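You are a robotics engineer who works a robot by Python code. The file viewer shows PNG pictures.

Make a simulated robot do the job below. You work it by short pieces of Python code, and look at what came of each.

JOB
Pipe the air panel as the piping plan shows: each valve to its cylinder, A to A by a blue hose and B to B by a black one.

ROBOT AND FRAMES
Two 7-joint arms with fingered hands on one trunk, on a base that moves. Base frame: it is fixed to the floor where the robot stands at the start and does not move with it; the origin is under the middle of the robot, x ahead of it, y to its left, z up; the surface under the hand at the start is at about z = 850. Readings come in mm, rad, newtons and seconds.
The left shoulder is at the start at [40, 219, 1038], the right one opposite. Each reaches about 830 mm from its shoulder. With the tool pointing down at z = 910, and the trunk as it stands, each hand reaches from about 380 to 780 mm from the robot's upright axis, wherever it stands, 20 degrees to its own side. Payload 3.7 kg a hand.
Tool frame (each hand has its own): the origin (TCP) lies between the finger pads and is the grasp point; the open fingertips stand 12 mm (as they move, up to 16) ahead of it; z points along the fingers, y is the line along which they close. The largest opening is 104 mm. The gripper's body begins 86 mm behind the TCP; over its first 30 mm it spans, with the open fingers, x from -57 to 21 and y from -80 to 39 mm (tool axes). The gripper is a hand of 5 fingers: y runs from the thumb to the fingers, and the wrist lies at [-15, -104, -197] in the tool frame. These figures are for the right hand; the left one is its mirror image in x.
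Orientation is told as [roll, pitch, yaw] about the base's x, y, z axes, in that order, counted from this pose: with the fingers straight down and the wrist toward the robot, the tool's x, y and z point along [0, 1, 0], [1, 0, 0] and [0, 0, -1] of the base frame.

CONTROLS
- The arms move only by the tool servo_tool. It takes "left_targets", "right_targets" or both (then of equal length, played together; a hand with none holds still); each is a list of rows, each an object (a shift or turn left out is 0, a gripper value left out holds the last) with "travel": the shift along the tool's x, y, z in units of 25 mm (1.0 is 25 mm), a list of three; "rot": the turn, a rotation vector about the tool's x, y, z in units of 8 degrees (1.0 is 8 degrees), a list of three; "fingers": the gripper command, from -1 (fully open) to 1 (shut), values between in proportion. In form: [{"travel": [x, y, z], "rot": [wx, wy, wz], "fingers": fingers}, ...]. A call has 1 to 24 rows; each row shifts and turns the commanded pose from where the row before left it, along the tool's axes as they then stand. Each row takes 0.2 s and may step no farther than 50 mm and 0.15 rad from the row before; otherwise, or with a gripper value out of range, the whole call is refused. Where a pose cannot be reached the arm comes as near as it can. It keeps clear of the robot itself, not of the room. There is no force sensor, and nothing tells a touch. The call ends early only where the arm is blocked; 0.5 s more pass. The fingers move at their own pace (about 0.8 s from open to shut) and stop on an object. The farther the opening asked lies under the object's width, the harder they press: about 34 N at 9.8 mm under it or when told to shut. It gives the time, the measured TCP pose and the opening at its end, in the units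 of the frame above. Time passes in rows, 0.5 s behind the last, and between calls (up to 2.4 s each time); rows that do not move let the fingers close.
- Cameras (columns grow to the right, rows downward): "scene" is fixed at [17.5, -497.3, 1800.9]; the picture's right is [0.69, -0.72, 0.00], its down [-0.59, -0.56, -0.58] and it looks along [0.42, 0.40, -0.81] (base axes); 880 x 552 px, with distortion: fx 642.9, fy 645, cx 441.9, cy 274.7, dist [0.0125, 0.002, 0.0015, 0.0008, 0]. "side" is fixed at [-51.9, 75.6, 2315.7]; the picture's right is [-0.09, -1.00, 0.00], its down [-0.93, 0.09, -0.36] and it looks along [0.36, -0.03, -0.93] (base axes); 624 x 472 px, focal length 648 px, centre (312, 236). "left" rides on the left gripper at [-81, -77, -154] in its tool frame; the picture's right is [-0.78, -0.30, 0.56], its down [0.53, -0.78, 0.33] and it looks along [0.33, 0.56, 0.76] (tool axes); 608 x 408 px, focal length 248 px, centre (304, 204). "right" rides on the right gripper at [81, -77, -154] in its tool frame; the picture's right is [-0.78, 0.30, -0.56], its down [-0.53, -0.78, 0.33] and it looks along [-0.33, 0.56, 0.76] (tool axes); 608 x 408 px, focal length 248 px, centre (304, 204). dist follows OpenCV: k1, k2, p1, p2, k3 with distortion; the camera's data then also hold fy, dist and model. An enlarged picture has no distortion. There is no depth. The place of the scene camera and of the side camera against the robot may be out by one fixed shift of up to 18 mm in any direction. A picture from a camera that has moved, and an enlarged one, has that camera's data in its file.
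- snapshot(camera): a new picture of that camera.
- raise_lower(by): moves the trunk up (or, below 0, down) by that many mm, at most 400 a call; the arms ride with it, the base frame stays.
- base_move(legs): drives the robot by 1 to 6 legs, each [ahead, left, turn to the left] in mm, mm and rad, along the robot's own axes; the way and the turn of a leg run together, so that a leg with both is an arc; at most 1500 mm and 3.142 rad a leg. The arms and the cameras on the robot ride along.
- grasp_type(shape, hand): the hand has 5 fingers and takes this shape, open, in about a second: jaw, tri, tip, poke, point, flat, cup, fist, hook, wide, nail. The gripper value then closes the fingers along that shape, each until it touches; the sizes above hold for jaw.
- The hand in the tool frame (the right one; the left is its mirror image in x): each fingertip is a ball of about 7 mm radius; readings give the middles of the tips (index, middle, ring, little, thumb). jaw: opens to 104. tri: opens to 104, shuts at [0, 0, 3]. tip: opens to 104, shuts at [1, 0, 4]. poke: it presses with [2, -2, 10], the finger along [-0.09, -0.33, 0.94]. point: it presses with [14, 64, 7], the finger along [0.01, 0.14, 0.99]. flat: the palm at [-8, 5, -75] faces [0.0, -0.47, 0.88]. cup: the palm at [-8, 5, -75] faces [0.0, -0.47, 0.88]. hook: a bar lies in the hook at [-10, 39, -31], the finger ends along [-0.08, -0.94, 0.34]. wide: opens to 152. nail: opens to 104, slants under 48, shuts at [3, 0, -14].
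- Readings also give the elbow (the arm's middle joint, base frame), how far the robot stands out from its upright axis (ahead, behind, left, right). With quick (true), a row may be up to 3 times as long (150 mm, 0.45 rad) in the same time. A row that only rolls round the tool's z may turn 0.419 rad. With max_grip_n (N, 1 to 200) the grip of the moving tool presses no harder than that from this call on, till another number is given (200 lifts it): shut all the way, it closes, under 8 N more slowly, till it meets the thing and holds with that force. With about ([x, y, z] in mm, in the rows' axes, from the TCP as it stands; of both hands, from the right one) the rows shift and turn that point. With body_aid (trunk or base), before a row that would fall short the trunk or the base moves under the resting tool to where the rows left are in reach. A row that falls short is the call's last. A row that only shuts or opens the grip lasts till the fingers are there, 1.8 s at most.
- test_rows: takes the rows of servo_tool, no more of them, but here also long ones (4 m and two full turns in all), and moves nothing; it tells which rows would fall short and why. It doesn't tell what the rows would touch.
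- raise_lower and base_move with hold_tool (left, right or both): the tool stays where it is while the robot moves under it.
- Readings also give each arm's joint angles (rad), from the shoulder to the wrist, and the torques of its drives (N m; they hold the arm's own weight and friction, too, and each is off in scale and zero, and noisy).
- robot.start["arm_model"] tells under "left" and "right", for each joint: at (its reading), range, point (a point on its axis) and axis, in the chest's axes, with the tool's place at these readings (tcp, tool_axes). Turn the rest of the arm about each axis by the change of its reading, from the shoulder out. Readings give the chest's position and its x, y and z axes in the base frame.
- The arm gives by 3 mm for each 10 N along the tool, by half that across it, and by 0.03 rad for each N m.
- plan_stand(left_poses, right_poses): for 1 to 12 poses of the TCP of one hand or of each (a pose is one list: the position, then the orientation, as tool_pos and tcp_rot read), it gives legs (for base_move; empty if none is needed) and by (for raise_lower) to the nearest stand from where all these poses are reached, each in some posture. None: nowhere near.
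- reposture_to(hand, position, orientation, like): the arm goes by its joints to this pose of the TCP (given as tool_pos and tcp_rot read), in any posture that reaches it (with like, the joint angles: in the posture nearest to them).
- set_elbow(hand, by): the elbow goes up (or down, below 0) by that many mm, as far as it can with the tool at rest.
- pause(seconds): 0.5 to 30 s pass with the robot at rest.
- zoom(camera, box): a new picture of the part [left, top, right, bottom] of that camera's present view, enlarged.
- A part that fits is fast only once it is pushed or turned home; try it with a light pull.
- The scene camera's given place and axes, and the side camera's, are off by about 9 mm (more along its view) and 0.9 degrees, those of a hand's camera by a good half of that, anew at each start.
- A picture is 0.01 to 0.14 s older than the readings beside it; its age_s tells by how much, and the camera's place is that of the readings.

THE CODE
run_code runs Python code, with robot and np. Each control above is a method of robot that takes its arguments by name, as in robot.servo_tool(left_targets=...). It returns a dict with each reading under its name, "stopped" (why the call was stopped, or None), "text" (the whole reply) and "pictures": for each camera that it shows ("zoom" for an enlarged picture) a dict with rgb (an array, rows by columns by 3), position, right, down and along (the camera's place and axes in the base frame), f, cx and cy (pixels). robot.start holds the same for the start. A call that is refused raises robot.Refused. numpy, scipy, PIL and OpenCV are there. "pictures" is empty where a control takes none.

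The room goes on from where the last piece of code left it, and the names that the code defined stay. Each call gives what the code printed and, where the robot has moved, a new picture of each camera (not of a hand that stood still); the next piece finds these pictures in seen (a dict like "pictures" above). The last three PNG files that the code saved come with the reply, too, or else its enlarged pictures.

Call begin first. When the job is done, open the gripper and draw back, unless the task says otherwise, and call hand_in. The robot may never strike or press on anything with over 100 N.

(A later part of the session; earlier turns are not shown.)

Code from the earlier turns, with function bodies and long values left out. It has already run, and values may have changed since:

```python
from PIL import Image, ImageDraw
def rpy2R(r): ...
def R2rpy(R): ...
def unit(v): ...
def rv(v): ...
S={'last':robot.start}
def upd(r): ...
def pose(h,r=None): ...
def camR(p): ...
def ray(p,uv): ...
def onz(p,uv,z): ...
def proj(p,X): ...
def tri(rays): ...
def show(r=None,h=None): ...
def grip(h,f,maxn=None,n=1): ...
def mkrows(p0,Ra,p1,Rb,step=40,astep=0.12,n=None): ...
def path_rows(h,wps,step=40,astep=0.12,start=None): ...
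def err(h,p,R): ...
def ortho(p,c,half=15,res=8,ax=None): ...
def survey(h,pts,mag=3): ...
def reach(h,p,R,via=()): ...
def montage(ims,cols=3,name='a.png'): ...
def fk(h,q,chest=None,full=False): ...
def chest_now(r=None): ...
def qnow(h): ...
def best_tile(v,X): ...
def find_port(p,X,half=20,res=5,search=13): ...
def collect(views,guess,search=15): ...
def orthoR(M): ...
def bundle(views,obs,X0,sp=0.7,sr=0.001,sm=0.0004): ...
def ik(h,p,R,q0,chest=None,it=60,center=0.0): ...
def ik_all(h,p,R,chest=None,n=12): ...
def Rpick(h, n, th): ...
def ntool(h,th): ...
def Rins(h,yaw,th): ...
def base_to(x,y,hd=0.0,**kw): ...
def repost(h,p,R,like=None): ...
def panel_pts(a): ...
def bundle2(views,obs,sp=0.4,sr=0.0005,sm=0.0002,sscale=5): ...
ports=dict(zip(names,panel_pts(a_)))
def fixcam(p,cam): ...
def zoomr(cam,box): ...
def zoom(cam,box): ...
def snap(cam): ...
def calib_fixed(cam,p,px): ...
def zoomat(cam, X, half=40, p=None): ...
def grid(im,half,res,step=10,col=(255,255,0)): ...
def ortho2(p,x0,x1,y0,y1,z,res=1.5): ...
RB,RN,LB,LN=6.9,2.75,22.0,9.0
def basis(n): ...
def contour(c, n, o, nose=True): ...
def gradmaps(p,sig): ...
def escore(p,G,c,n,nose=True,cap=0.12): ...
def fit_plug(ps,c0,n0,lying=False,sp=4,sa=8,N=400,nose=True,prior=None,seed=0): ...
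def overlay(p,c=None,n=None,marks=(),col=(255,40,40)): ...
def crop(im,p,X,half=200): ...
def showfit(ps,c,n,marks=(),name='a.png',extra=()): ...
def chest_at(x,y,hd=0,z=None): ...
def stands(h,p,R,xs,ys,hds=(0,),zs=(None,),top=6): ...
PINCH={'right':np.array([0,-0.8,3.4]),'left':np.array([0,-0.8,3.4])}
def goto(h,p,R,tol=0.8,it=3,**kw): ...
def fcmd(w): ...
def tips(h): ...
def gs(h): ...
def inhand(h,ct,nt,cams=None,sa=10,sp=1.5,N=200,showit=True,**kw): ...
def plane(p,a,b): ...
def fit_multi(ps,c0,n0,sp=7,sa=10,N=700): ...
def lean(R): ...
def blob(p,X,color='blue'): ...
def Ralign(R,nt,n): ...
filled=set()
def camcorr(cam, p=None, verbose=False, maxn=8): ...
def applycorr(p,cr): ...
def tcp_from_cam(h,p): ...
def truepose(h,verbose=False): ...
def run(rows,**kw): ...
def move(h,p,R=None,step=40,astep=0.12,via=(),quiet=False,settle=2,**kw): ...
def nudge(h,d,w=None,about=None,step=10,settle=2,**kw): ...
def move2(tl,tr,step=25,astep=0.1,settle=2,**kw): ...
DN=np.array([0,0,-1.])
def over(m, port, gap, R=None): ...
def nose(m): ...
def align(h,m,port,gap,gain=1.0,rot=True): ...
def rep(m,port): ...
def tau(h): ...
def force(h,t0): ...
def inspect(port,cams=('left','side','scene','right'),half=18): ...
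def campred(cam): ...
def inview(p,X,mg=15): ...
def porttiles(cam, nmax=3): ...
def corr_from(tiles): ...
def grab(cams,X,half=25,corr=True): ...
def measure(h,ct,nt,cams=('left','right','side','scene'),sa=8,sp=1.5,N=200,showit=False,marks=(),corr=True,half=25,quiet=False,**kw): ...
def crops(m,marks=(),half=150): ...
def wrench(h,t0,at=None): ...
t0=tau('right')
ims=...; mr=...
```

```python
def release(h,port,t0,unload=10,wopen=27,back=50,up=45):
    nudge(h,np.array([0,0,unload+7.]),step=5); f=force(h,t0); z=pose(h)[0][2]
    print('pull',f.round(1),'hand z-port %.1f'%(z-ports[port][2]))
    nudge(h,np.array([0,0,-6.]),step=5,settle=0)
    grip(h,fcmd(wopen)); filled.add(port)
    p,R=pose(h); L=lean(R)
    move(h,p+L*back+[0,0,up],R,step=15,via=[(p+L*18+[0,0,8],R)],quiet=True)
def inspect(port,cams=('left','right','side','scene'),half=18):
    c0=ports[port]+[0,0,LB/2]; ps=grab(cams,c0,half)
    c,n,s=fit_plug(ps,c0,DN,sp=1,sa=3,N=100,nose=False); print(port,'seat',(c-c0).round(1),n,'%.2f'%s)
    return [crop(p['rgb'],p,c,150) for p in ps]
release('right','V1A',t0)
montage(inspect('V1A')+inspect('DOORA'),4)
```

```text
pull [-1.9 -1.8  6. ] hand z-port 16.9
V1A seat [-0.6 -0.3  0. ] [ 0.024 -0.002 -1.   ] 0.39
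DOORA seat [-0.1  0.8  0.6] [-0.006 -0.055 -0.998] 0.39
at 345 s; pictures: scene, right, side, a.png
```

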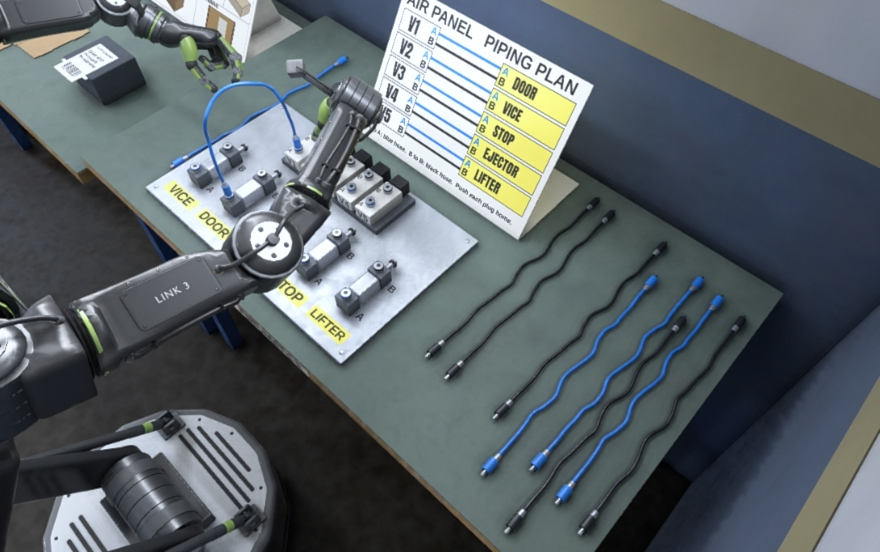

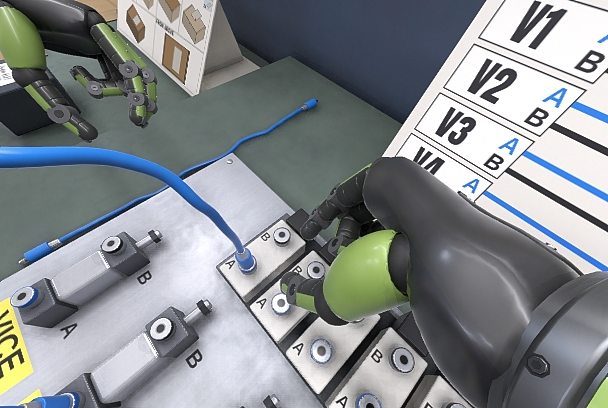

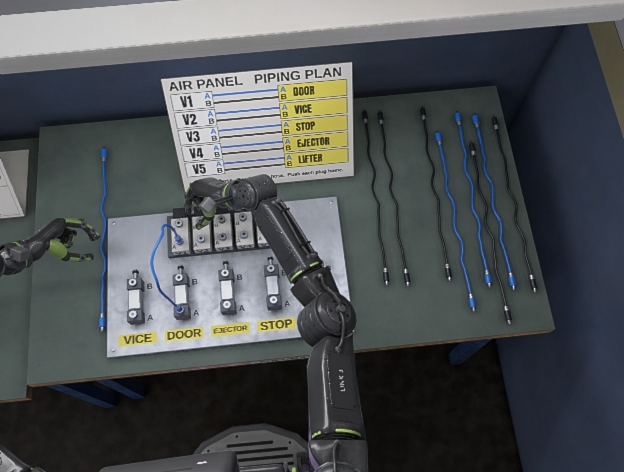

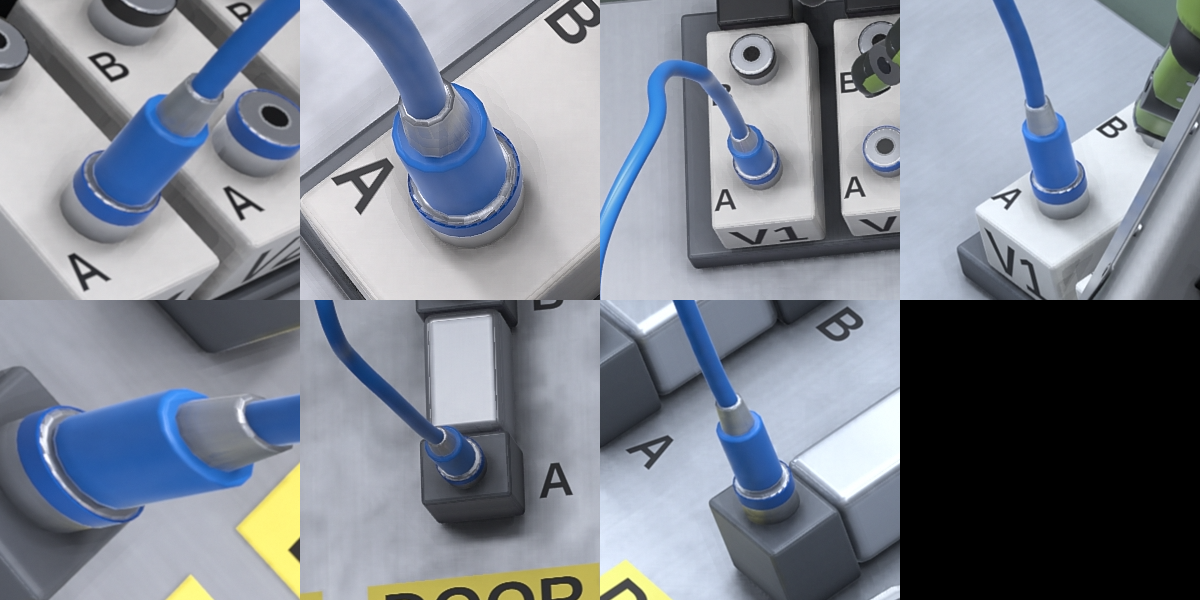

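```python
class Stop(Exception): pass
def go(h,p,R,via=(),step=35,**kw):
    ok,t=reach(h,p,R,via)
    if not ok: print(t.split('\n')[0]); raise Stop('reach '+h)
    r=move(h,p,R,via=via,step=step,quiet=True,**kw); e=err(h,p,R)
    if r['stopped'] or np.linalg.norm(e[0])>10: print('err',e); raise Stop('blocked '+h)
def Rflat(h,n,th):
    # pick pose for a lying plug; th 90 = tool upright
    return Rpick(h,n,th)
def find_lying(c0,n0,cams=('side','scene'),sp=4):
    ps=grab(cams,c0,30,corr=False); res=[fit_plug([p],c0,n0,lying=True,sp=sp,N=300) for p in ps]
    print([ (r[0][:2].round(1).tolist(),round(float(r[2]),2)) for r in res])
    c,n,s=max(res,key=lambda r:r[2]); good=[p for p,r in zip(ps,res) if np.linalg.norm(r[0]-c)<3]
    c,n,s=fit_plug(good,c,n,lying=True,sp=1,N=50); return c,n,ps
def pick(h,c,n,th=100,fwd=1.5,dz=1.5,w=28):
    R=Rpick(h,n,th); pp=c+fwd*n-R@PINCH[h]
    grip(h,fcmd(w),maxn=25)
    go(h,pp+[0,0,30],R,step=25)
    c2,n2,ps=find_lying(c,n,cams=(h,),sp=1.5)
    if np.linalg.norm(c2-c)>3.5: showfit(ps,c2,n2); raise Stop('plug not where expected')
    c=(c+c2)/2; n=unit(n+n2); R=Rpick(h,n,th); pp=c+fwd*n-R@PINCH[h]
    move(h,pp+[0,0,7],R,step=12,quiet=True); goto(h,pp+[0,0,dz],R,step=4,it=1,tol=1.0)
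    grip(h,1,maxn=6,n=2); grip(h,1,maxn=25); gs(h)
    nudge(h,np.array([0,0,25.]),step=8)
    m=measure(h,PINCH[h]-fwd*ntool(h,th),ntool(h,th),cams=(h,'side','scene'),corr=False,sp=2); gs(h)
    return m
p,R=pose('right'); go('right',[470,130,1150],Rins('right',10,20),via=[(p+[10,-60,40],R)])
p,R=pose('left'); go('left',[330,560,1230],Rins('left',10,30),via=[(p+[0,20,120],R)])
upd(robot.grasp_type(shape='tip',hand='left')); grip('left',fcmd(34),maxn=25)
c,n,ps=find_lying([372,-137,857],[-1,0,0]); print(c,n)
R=Rpick('right',n,100)
for o in ik_all('right',c+[0,0,30],R): print(o)
print(reach('right',c+[0,0,100],R,via=[([420,-50,1100],rpy2R([0,0,-0.6]))])); show()
```

```text
[([368.8, -145.2], 0.06), ([376.8, -137.2], 0.35)]
[ 376.812 -137.152  857.   ] [-1.    0.02  0.  ]
(array([ 1.498,  0.94 , -1.842,  1.674, -2.207,  1.622, -0.661]), 0.38465124790061367, array([ 113.958, -206.092, 1173.787]))
(array([ 0.557, -0.121,  0.351,  1.674, -0.857, -1.691,  1.03 ]), 0.28051109686208753, array([ 94.907,  69.632, 935.037]))
(array([ 0.932,  0.895, -1.045,  1.674,  0.572, -1.878,  2.205]), 0.129296196764636, array([  88.158, -198.133, 1075.465]))
(array([ 1.943, -0.325,  2.54 ,  1.673,  0.059,  0.256, -1.464]), 0.02543329796595062, array([ 202.303,  129.428, 1288.073]))
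(True, 'every row is in reach\nright fingertips at the last pose, as now bent (base frame): [[377.0, -159.0, 954.0], [360.0, -133.0, 1002.0], [343.0, -130.0, 1009.0], [331.0, -129.0, 1013.0], [379.0, -116.0, 955.0]]')
left pos [329.1, 561.7, 1230.2] rot [-0.526, 0.002, 0.173] w 31.0 q [2.147, 1.344, -1.545, 1.85, 1.752, -1.295, 0.93] elb [-13.5, 777.3, 1243.2]
right pos [468.3, 130.2, 1150.5] rot [0.351, -0.003, 0.171] w 28.1 q [1.571, 0.637, -1.1, 1.436, 1.377, -1.321, 0.712] elb [175.2, -141.4, 1201.2]
t 352.7 base [-129.3, 250.3, -0.003] trunk [-429.0, 42.0] chest [-126.5, 256.5, 1192.5]
at 353 s; pictures: scene, right, left, side, 1190_zoom.png, 1191_zoom.png
```

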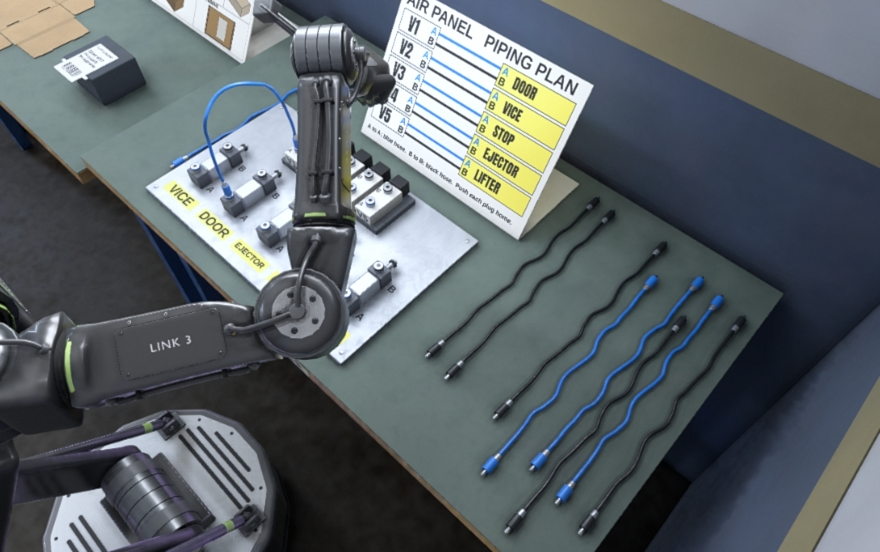

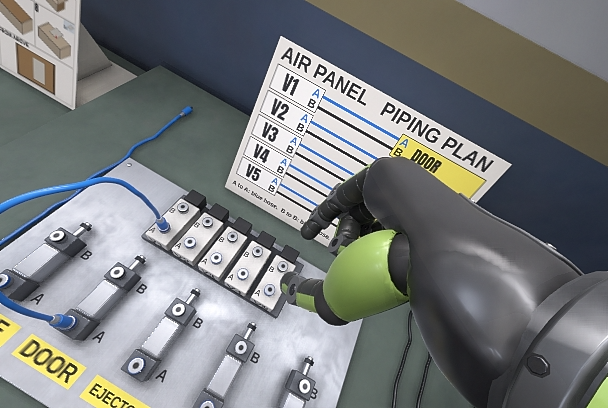

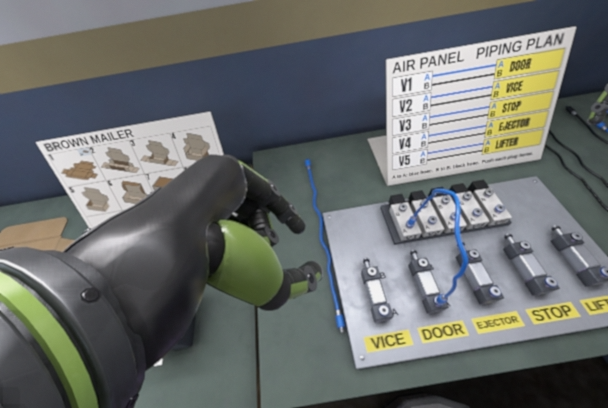

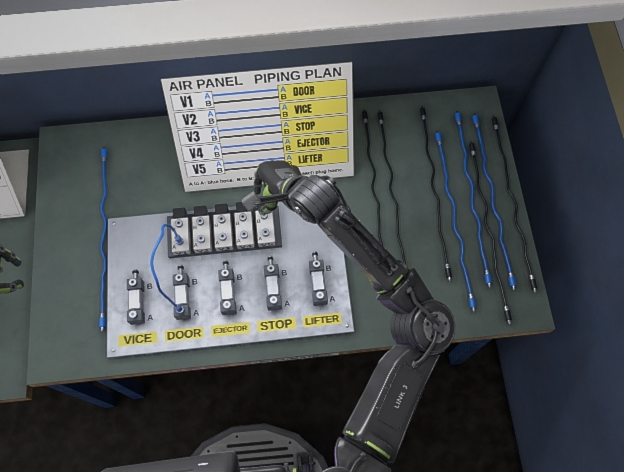

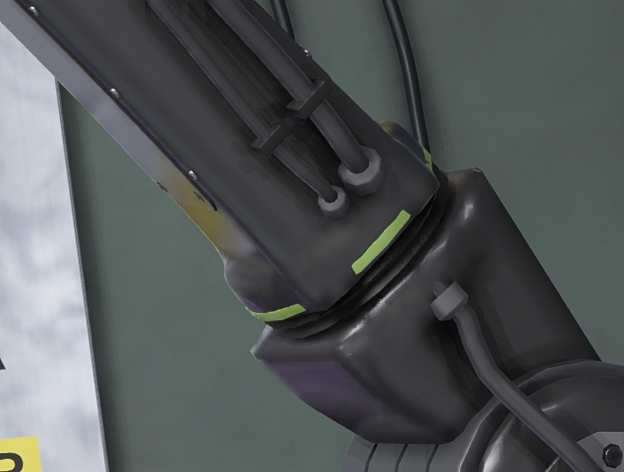

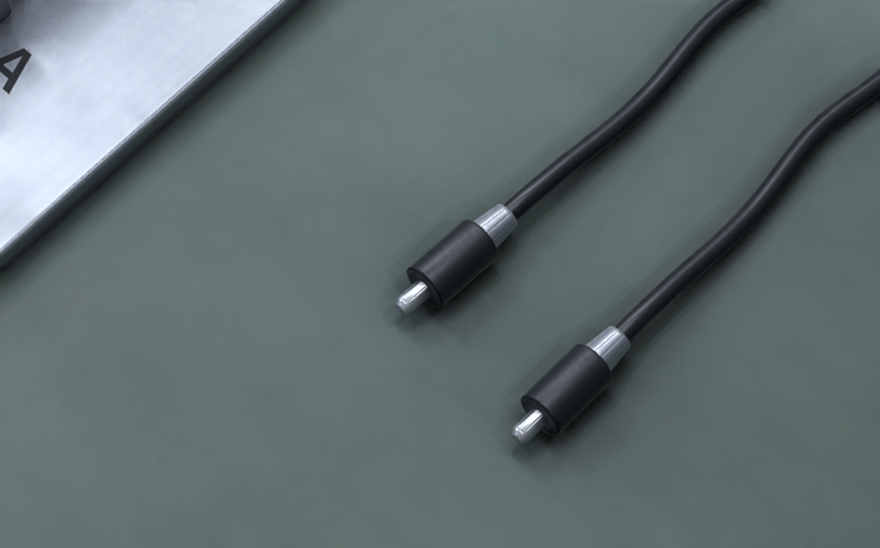

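```python
go('right',c+[0,0,100],R,via=[([420,-50,1100],rpy2R([0,0,-0.6]))])
mr=pick('right',c,n,th=100); ims=crops(mr)
show(h='right')
if not 5<S['last']['right_grip_width']<14: montage(ims,4); raise Stop('grip')
HANG=np.array([430,-200,1320.]); RH=rpy2R([0.6,0,0])
p,R=pose('right')
go('right',HANG,RH,via=[(p+[10,0,90],R),([440,-190,1130],rpy2R([0.3,0,-0.8]))],step=20)
gs('right'); montage(ims,4)
```

```text
[([376.8, -137.7], 0.39)]
goto right err [-0.085  1.727  0.248] [-0.173 -0.026  0.112]
w 16.5 tips [1.4, 9.3, 3.0] [1.2, -12.9, 2.6] pos [376.7, -138.4, 861.3]
t 364.7 c [ 374.8 -139.1  877.6] n [-0.997 -0.001  0.072] s [0.29, 0.09, 0.07] np [0, 0] ct [-2.5  0.6  6.9] th 104.2 ny 0.02
w 14.3 tips [0.7, 10.2, 2.5] [0.4, -13.2, 2.0] pos [376.4, -138.3, 885.4]
right pos [376.4, -138.3, 885.4] rot [0.174, 0.002, -1.597] w 14.3 q [1.189, 0.948, -1.407, 1.677, 0.756, -1.777, 2.354] elb [98.7, -211.3, 1120.4]
t 364.7 base [-129.3, 250.3, -0.003] trunk [-429.0, 42.0] chest [-128.4, 254.6, 1191.3]
Traceback (most recent call last):
  File "code60", line 5, in <module>
    if not 5<S['last']['right_grip_width']<14: montage(ims,4); raise Stop('grip')
                                                               ^^^^^^^^^^^^^^^^^^
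Stop: grip
at 365 s; pictures: scene, right, left, side, a.png
```

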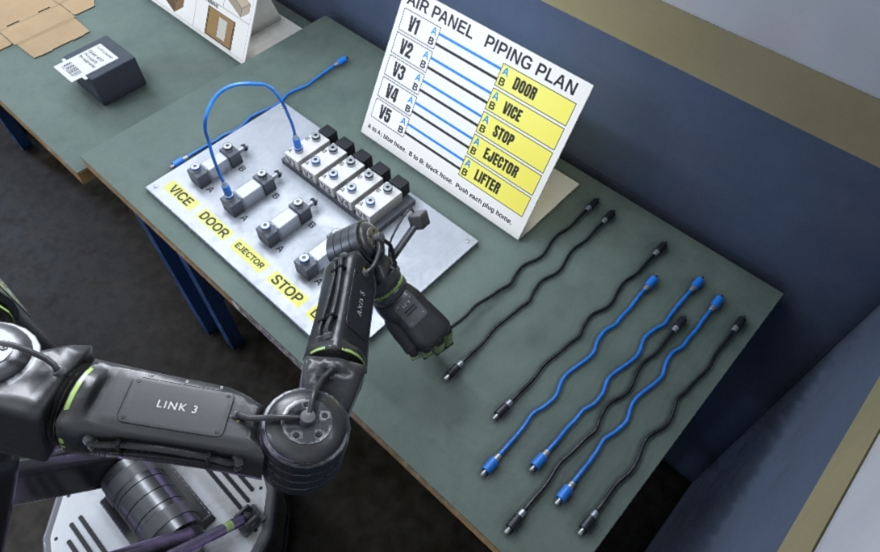

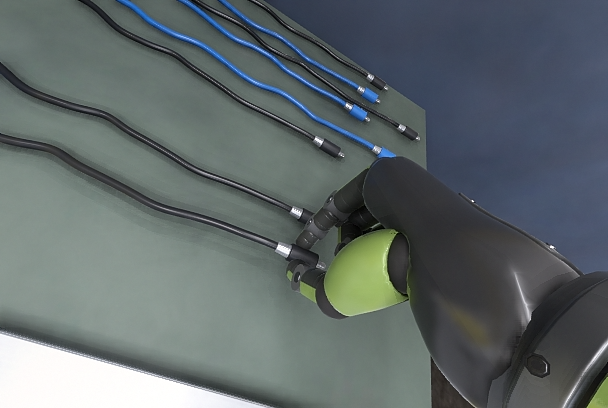

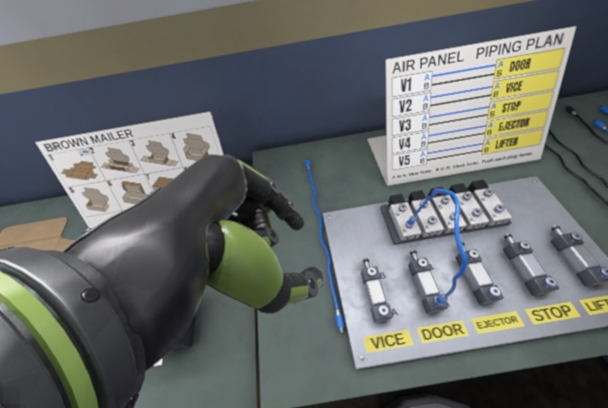

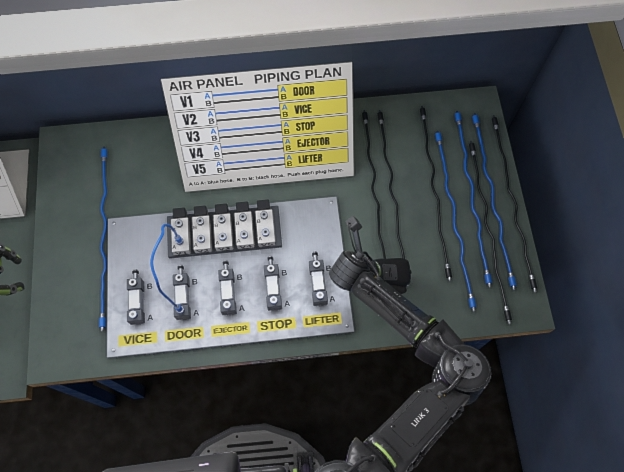

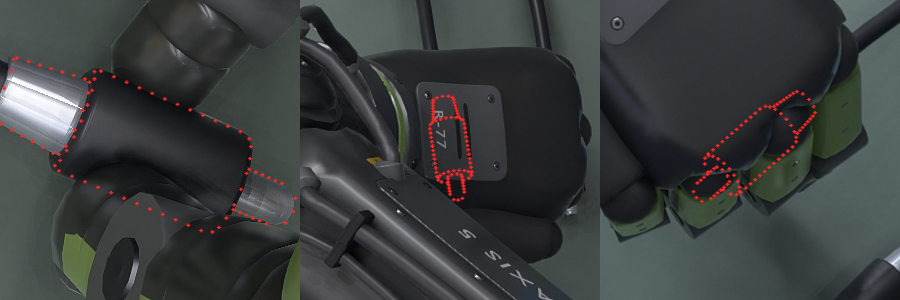

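```python
grip('right',1,maxn=25,n=2); gs('right')
HANG=np.array([430,-200,1320.]); RH=rpy2R([0.6,0,0])
p,R=pose('right')
go('right',HANG,RH,via=[(p+[10,0,90],R),([440,-190,1130],rpy2R([0.3,0,-0.8]))],step=20)
gs('right')
base_to(-130,100,hold_tool='right'); upd(robot.pause(seconds=4)); gs('right')
mr=measure('right',[0,0,5],ntool('right',120),cams=('right','side','scene'),corr=False,sp=2,sa=15,N=400); montage(crops(mr),4); show()
```

```text
w 14.1 tips [0.7, 10.2, 2.5] [-0.1, -11.8, 2.4] pos [376.6, -138.4, 885.6]
right hand would fall short: row 5 (row 5: the arm is stretched; short by 7.0 mm and 0.035 rad; no clear posture reaches the last pose from here; it does with the base 100.0 mm ahead and 0.0 to the left; it does with the tool turned by [0.0, -0.209, -0.14] rad about the base axes; with body_aid the robot looks for a place from which the rows are in reach)
Traceback (most recent call last):
  File "code61", line 5, in <module>
    go('right',HANG,RH,via=[(p+[10,0,90],R),([440,-190,1130],rpy2R([0.3,0,-0.8]))],step=20)
    ~~^^^^^^^^^^^^^^^^^^^^^^^^^^^^^^^^^^^^^^^^^^^^^^^^^^^^^^^^^^^^^^^^^^^^^^^^^^^^^^^^^^^^^
  File "code59", line 5, in go
    if not ok: print(t.split('\n')[0]); raise Stop('reach '+h)
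                                        ^^^^^^^^^^^^^^^^^^^^^^
Stop: reach right
at 366 s; pictures: scene, side
```

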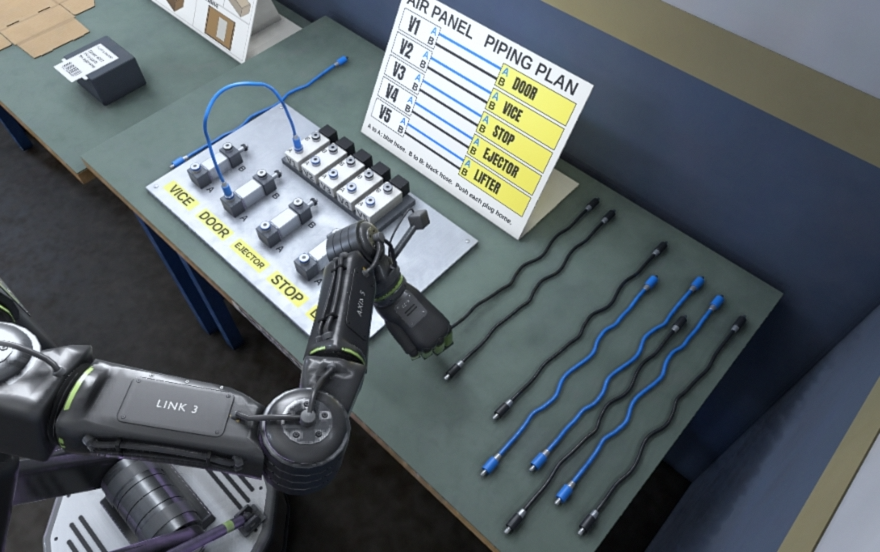

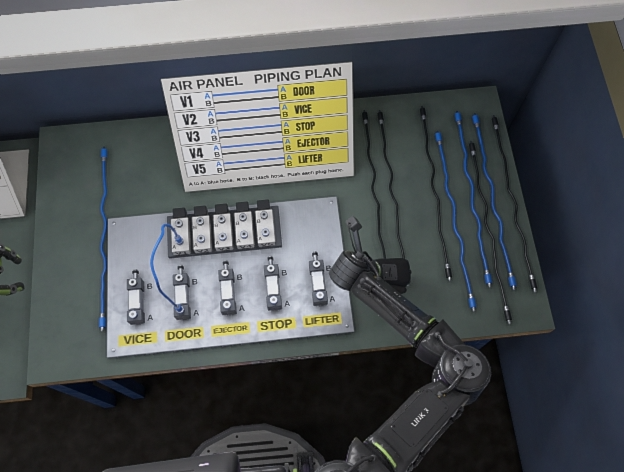

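```python
p,R=pose('right')
go('right',[440,-190,1100],rpy2R([0.3,0,-0.8]),via=[(p+[10,0,90],R)],step=20); gs('right')
base_to(-100,110,hold_tool='right')
go('right',HANG,RH,step=20); upd(robot.pause(seconds=4)); gs('right')
mr=measure('right',[0,0,5],ntool('right',120),cams=('right','side','scene'),corr=False,sp=2,sa=15,N=400); montage(crops(mr),4); show()
```

```text
w 13.1 tips [0.7, 10.2, 2.5] [-0.1, -11.8, 2.4] pos [440.2, -189.2, 1100.1]
base [-99.4, 121.2, -0.003]
w 0.0 tips [2.4, 4.3, 4.2] [-3.0, -2.0, 1.2] pos [428.2, -197.8, 1319.2]
t 380.3 c [ 427.2 -195.2 1314.6] n [-0.189 -0.978 -0.086] s [0.14, 0.05, 0.17] np [0, 0] ct [ 1.  -2.1  4.9] th 119.2 ny -0.19
left pos [360.3, 424.9, 1230.3] rot [-0.524, 0.002, 0.172] w 36.3 q [2.175, 1.34, -1.573, 1.845, 1.758, -1.292, 0.929] elb [17.0, 645.5, 1241.6]
right pos [428.2, -197.8, 1319.2] rot [0.598, -0.002, -0.003] w 0.0 q [1.803, 0.929, -0.859, 1.213, 1.649, -1.642, 0.59] elb [133.3, -346.7, 1250.0]
t 380.3 base [-99.5, 121.3, -0.003] trunk [-426.0, 45.0] chest [-97.8, 118.6, 1191.3]
at 380 s; pictures: scene, right, left, side, a.png
```

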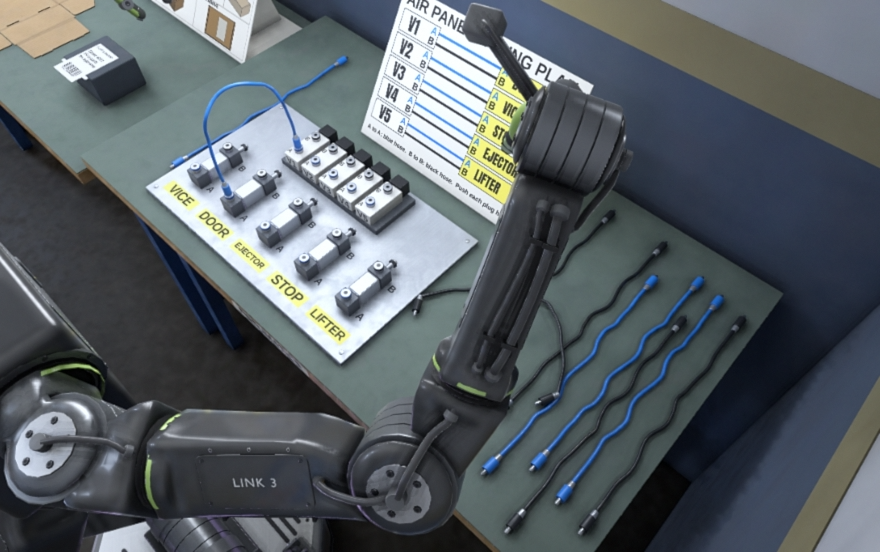

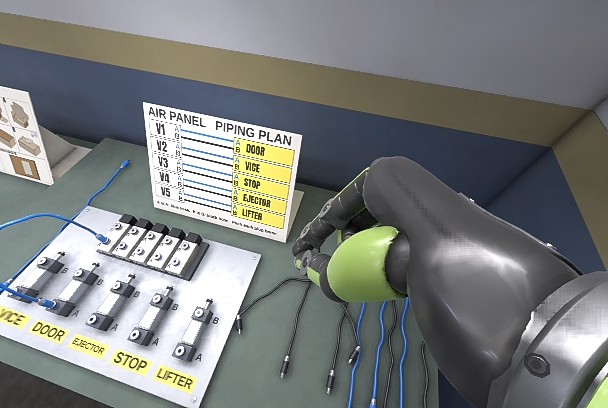

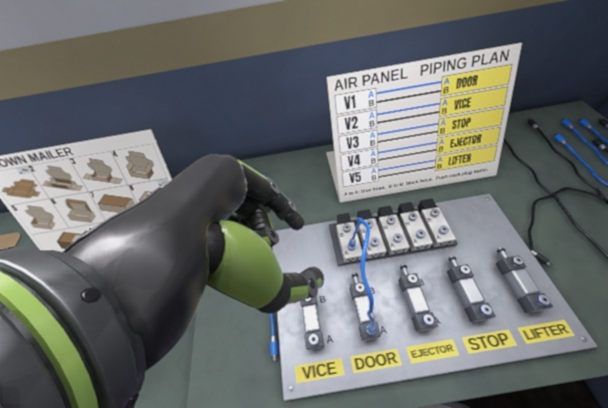

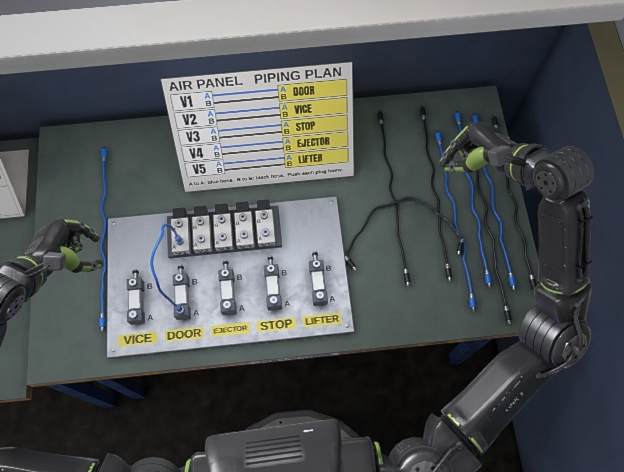

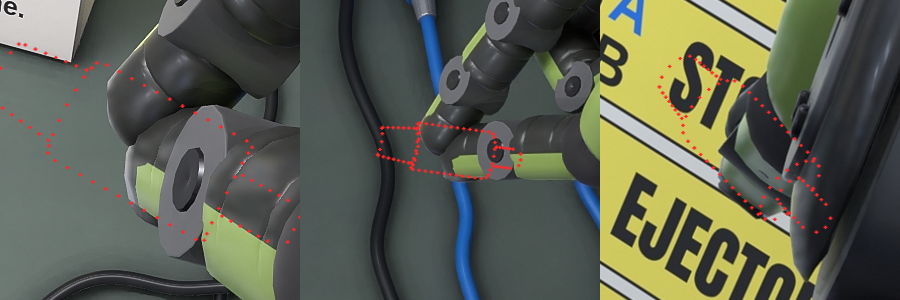

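```python
grip('right',fcmd(28),maxn=25)
z1=zoom('side',[330,170,490,291])
Image.fromarray(np.hstack([ortho2(z1,330,630,-380,0,857,2.2),ortho2(zoom('scene',[400,250,600,430]),330,630,-380,0,857,2.2)])).save('a.png')
```

```text
at 382 s; pictures: scene, right, side, a.png
```

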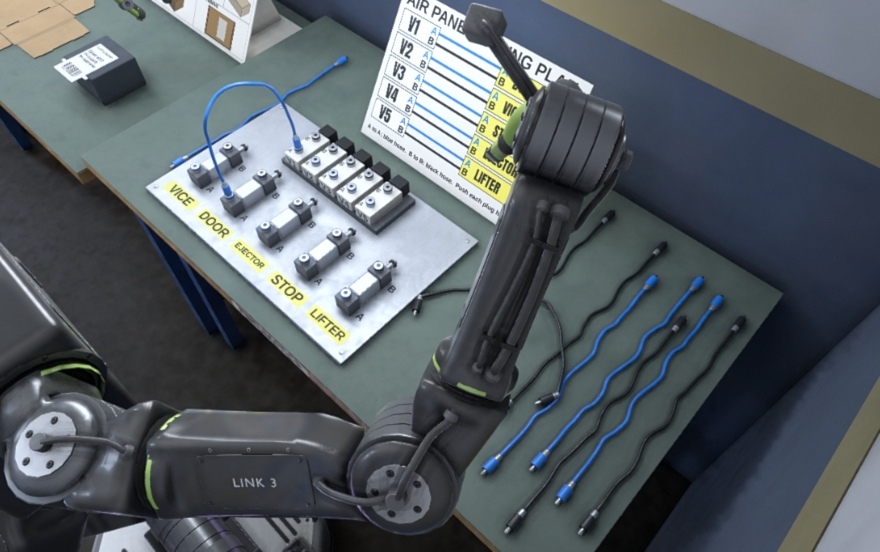

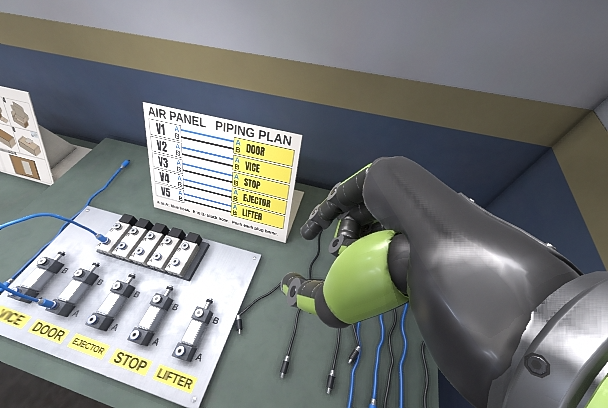

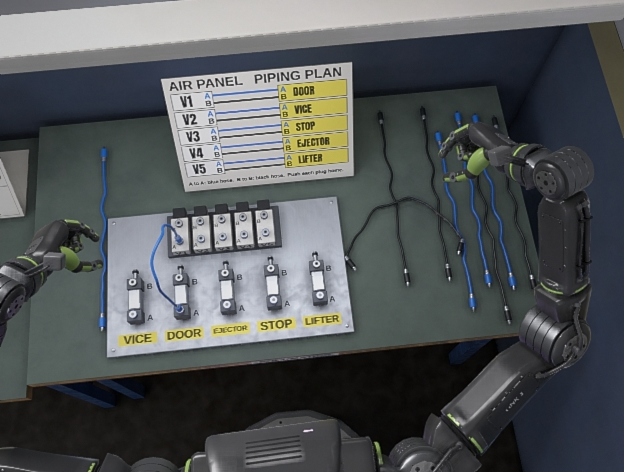

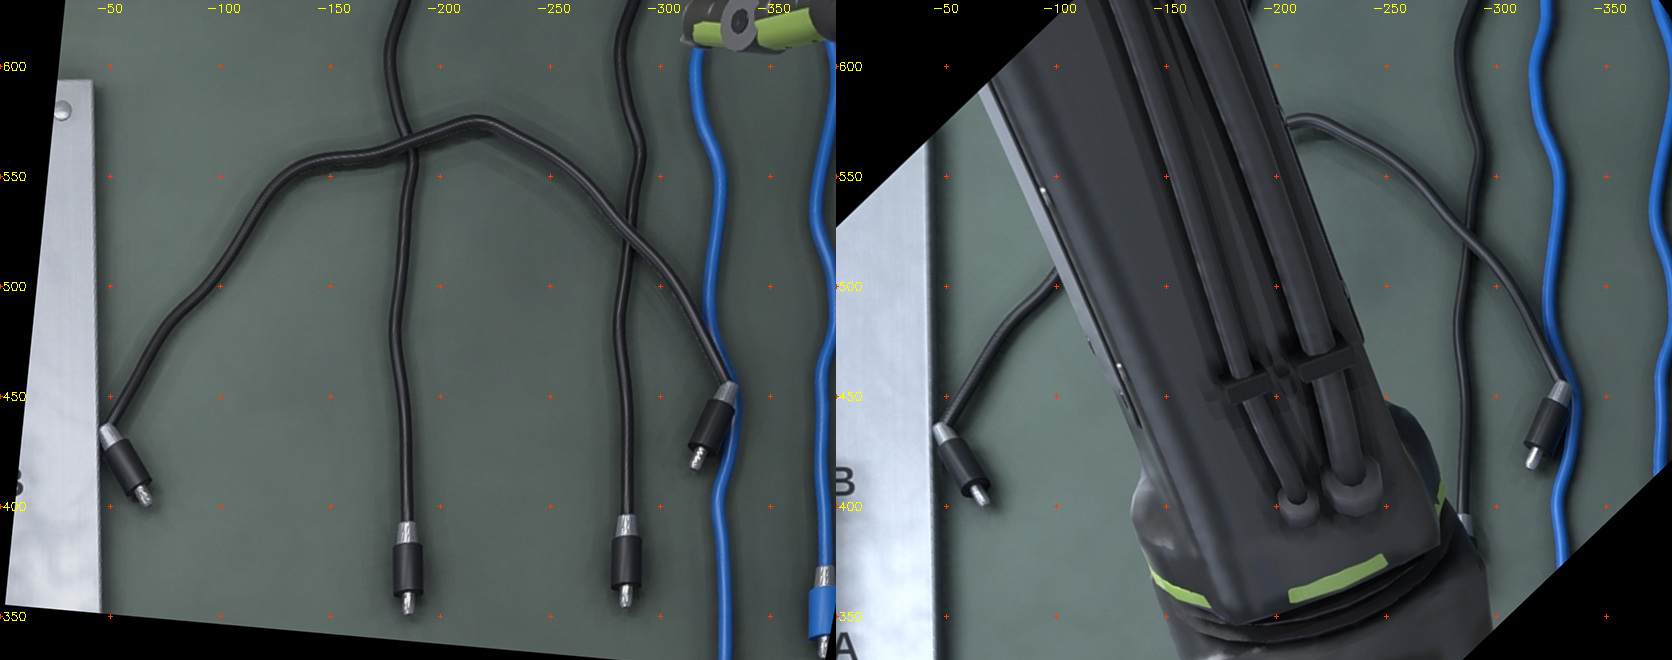

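```python
grip('right',fcmd(3),maxn=10)
Rv=rpy2R([0,0,-0.6])
go('right',[470,-55,930],Rv,via=[([450,-130,1120],rpy2R([0.3,0,-0.3]))])
go('right',[475,-57,868],Rv,step=15)
i1=zoomat('right',[470,-65,855],50)['rgb']
go('right',[475,-57,861.5],Rv,step=5)
go('right',[462,-125,861.5],Rv,step=10)
go('right',[462,-115,960],Rv,step=20)
z1=snap('right')
Image.fromarray(np.hstack([ortho2(zoomat('scene',[430,-120,857],110),330,550,-230,0,857,2.2),ortho2(zoomat('right',[430,-110,857],100),330,550,-230,0,857,2.2)])).save('a.png')
```

```text
err (array([ -0.8,  -1.5, -11.1]), array([-0.646,  0.578, -0.287]))
Traceback (most recent call last):
  File "code64", line 7, in <module>
    go('right',[475,-57,861.5],Rv,step=5)
    ~~^^^^^^^^^^^^^^^^^^^^^^^^^^^^^^^^^^^
  File "code59", line 7, in go
    if r['stopped'] or np.linalg.norm(e[0])>10: print('err',e); raise Stop('blocked '+h)
                                                                ^^^^^^^^^^^^^^^^^^^^^^^^
Stop: blocked right
at 390 s; pictures: scene, right, left, side, 1233_zoom.png
```

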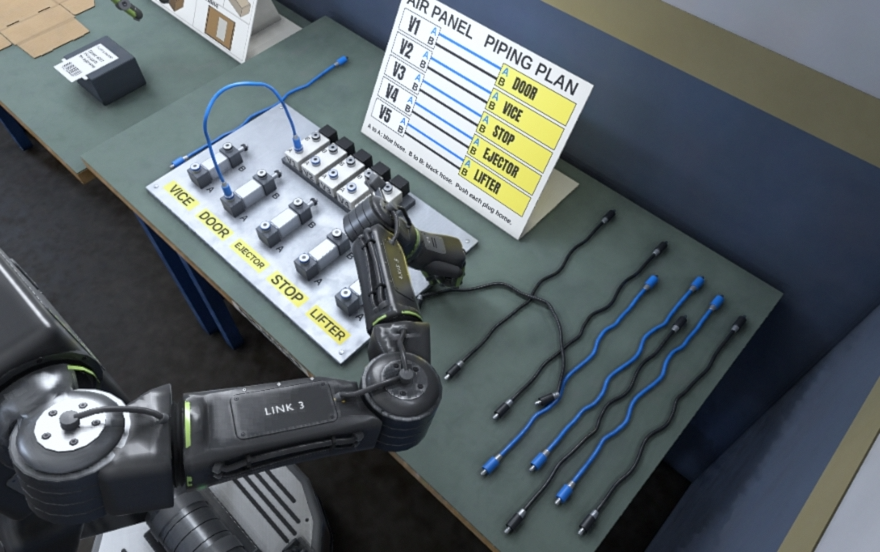

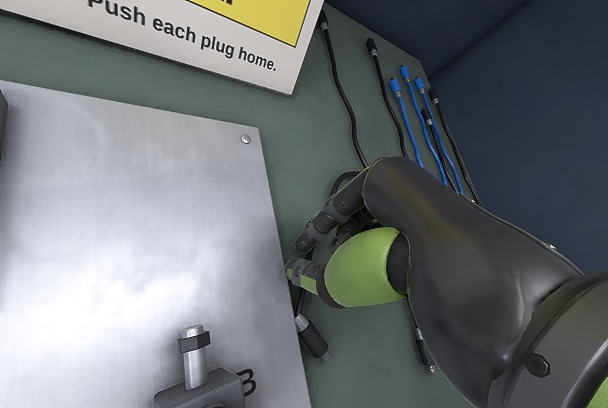

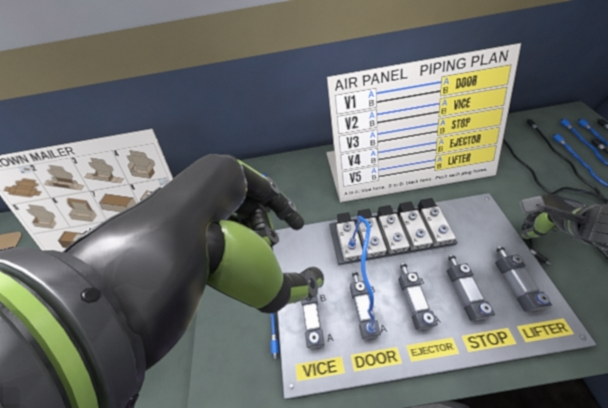

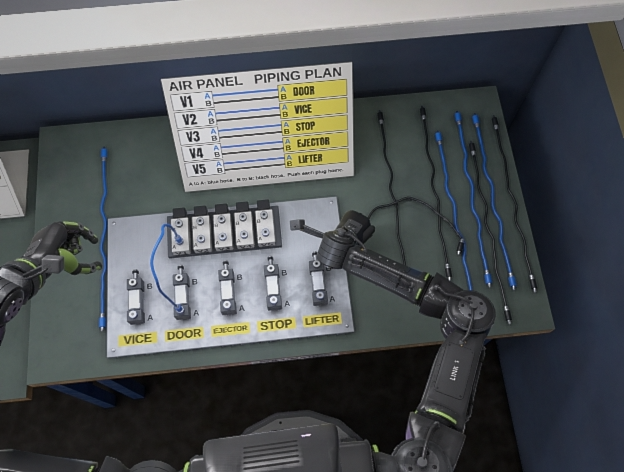

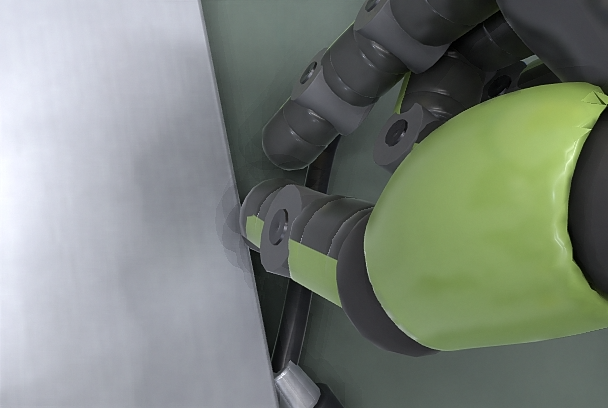

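```python
gs('right'); print(S['last']['right_joint torques'])
nudge('right',np.array([0,0,45.]),step=15)
def tipgap(h): t=np.array(S['last'][h+'_fingertips']); return np.linalg.norm(t[0]-t[4])
for f,mx in[(fcmd(28),25),(fcmd(3),10),(fcmd(3),10),(1,10),(fcmd(28),25),(1,6),(1,6),(1,6),(1,25),(fcmd(28),200),(1,25),(fcmd(28),200),(fcmd(3),200)]:
    r=grip('right',f,maxn=mx); print('%.2f'%f,mx,r['time'],r['right_grip_width'],'%.1f'%tipgap('right'),[l for l in r['text'].split('\n') if ':' not in l or 'grip' in l and 'width' not in l])
montage([np.zeros((8,8,3),np.uint8)])
```

```text
w 3.6 tips [0.9, 8.9, 3.5] [0.6, -11.3, 3.7] pos [475.8, -55.5, 872.6]
[2.68, 3.59, -1.77, -2.51, 0.26, -0.34, -0.05]
0.46 25 392.6 28.7 43.2 []
0.94 10 394.1 7.3 12.7 []
0.94 10 394.8 0.9 17.2 []
1.00 10 395.5 0.2 8.7 []
0.46 25 396.6 28.9 42.2 []
1.00 6 398.3 0.3 10.5 []
1.00 6 399.0 0.3 10.5 []
1.00 6 399.7 0.3 10.5 []
1.00 25 400.4 0.3 8.7 []
0.46 200 401.8 29.5 43.5 []
1.00 25 403.5 0.1 8.9 []
0.46 200 404.7 29.3 43.5 []
0.94 200 406.4 4.5 17.5 []
at 406 s; pictures: scene, right, left, side, a.png
```

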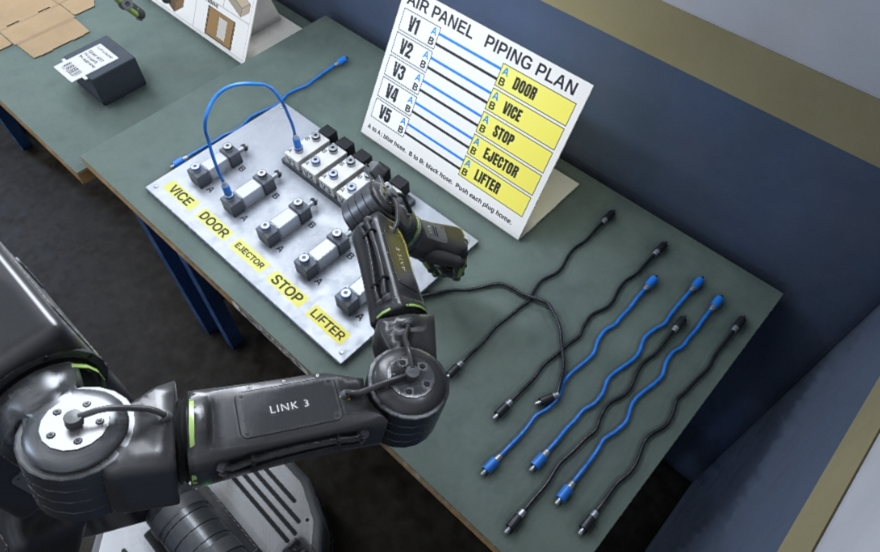

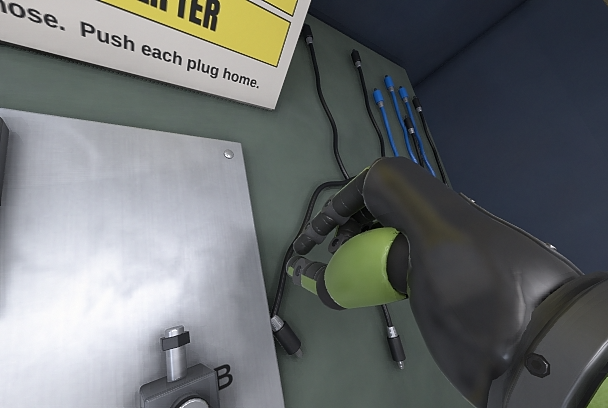

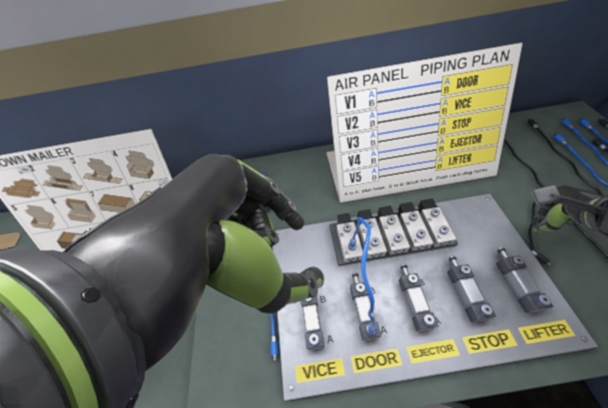

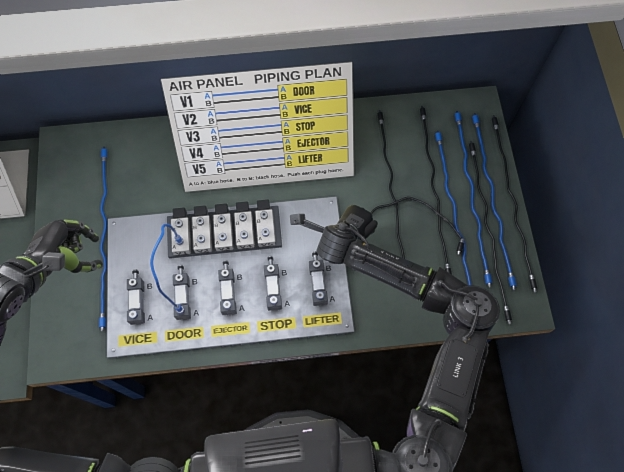

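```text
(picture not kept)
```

```python
grip('right',1,maxn=10)
Rv=rpy2R([0,0,-0.2])
go('right',[497,-66,880],Rv,step=15)
goto('right',[497,-66,861.5],Rv,step=6,it=1)
go('right',[462,-128,861.5],Rv,step=10)
go('right',[470,-118,900],Rv,step=15)
go('right',[470,-220,980],Rv,step=25)
grip('right',fcmd(28),maxn=25)
Image.fromarray(np.hstack([ortho2(zoomat('side',[430,-120,857],110),330,550,-230,0,857,2.2),ortho2(zoomat('right',[430,-110,857],100),330,550,-230,0,857,2.2)])).save('a.png')
```

```text
goto right err [ 1.6 -1.5  0. ] [-0.113 -0.27  -0.172]
at 417 s; pictures: scene, right, side, a.png
```

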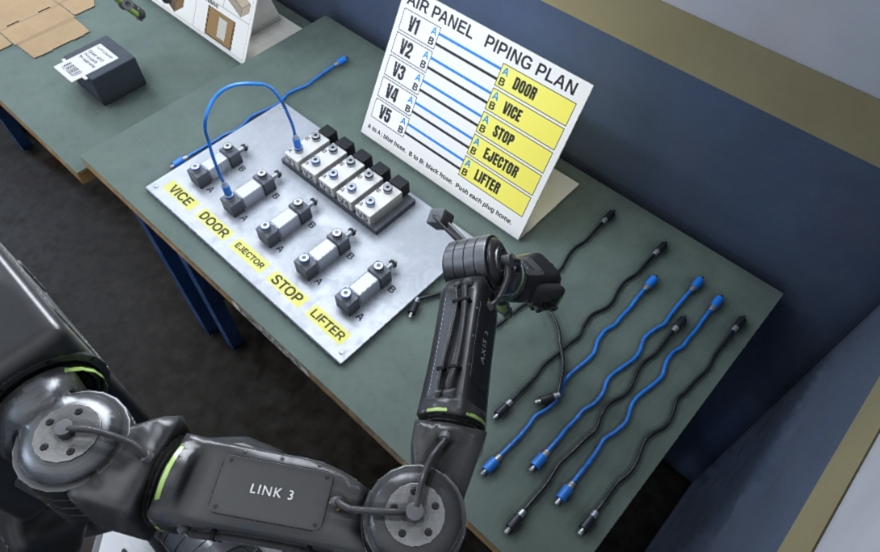

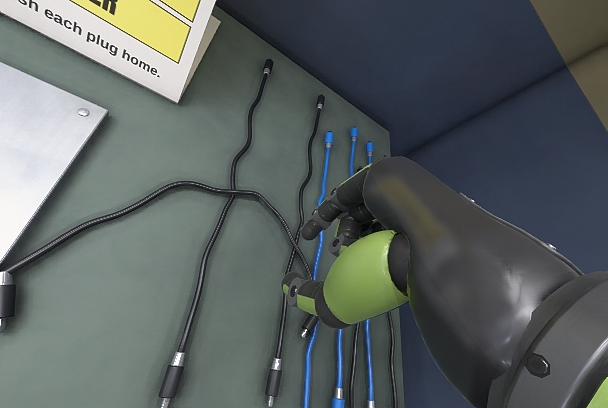

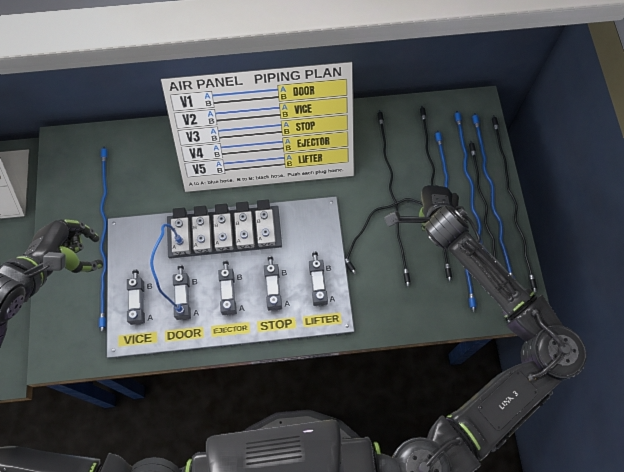

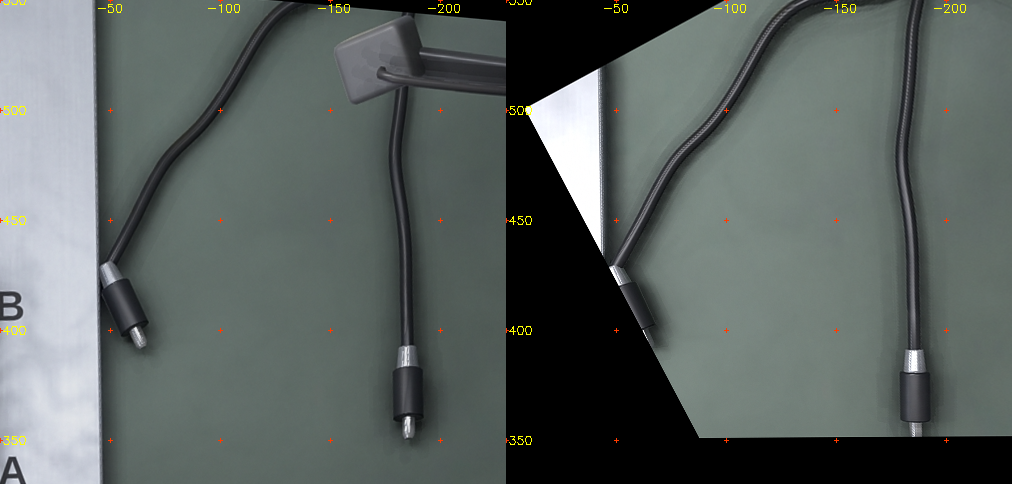

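```python
base_to(-130,300)
c,n,ps=find_lying([410,-58,857],[-0.88,-0.47,0]); print(c,n)
R=Rpick('right',n,95); pp=c+6*n-R@PINCH['right']
grip('right',fcmd(14),maxn=25)
go('right',pp+[0,0,40],R,via=[([420,-50,1000],rpy2R([0,0,-0.7]))])
goto('right',pp+[0,0,12],R,step=10,it=1); goto('right',pp+[0,0,6],R,step=4,it=0); print(tips('right')[[0,4]])
ims=[crop(q['rgb'],q,c,150) for q in grab(['right'],c,corr=False)]
grip('right',1,maxn=4); gs('right')
go('right',pp+[0,0,6]+n*30+[0,-35,0],R,step=8); gs('right')
ims+=[crop(q['rgb'],q,pose('right')[0],150) for q in grab(['right'],pose('right')[0],corr=False)]
montage(ims,4)
```

```text
base [-130.5, 294.7, 0.001]
[([407.9, -58.8], 0.16), ([409.9, -56.7], 0.37)]
[409.825 -56.73  857.   ] [-0.904 -0.428  0.   ]
goto right err [-1.723 -0.748  1.387] [ 0.007 -0.014 -0.032]
goto right err [-1.523 -1.248 -4.513] [-0.089  0.321  0.083]
[[413.207 -70.653 866.635]
 [401.082 -45.744 868.082]]
w 0.1 tips [2.4, 2.6, 3.8] [1.8, -8.1, 3.4] pos [403.1, -58.5, 873.4]
w 0.1 tips [1.7, 4.4, 3.7] [1.5, -6.4, 3.7] pos [379.0, -110.2, 862.5]
at 431 s; pictures: scene, right, left, side, a.png
```

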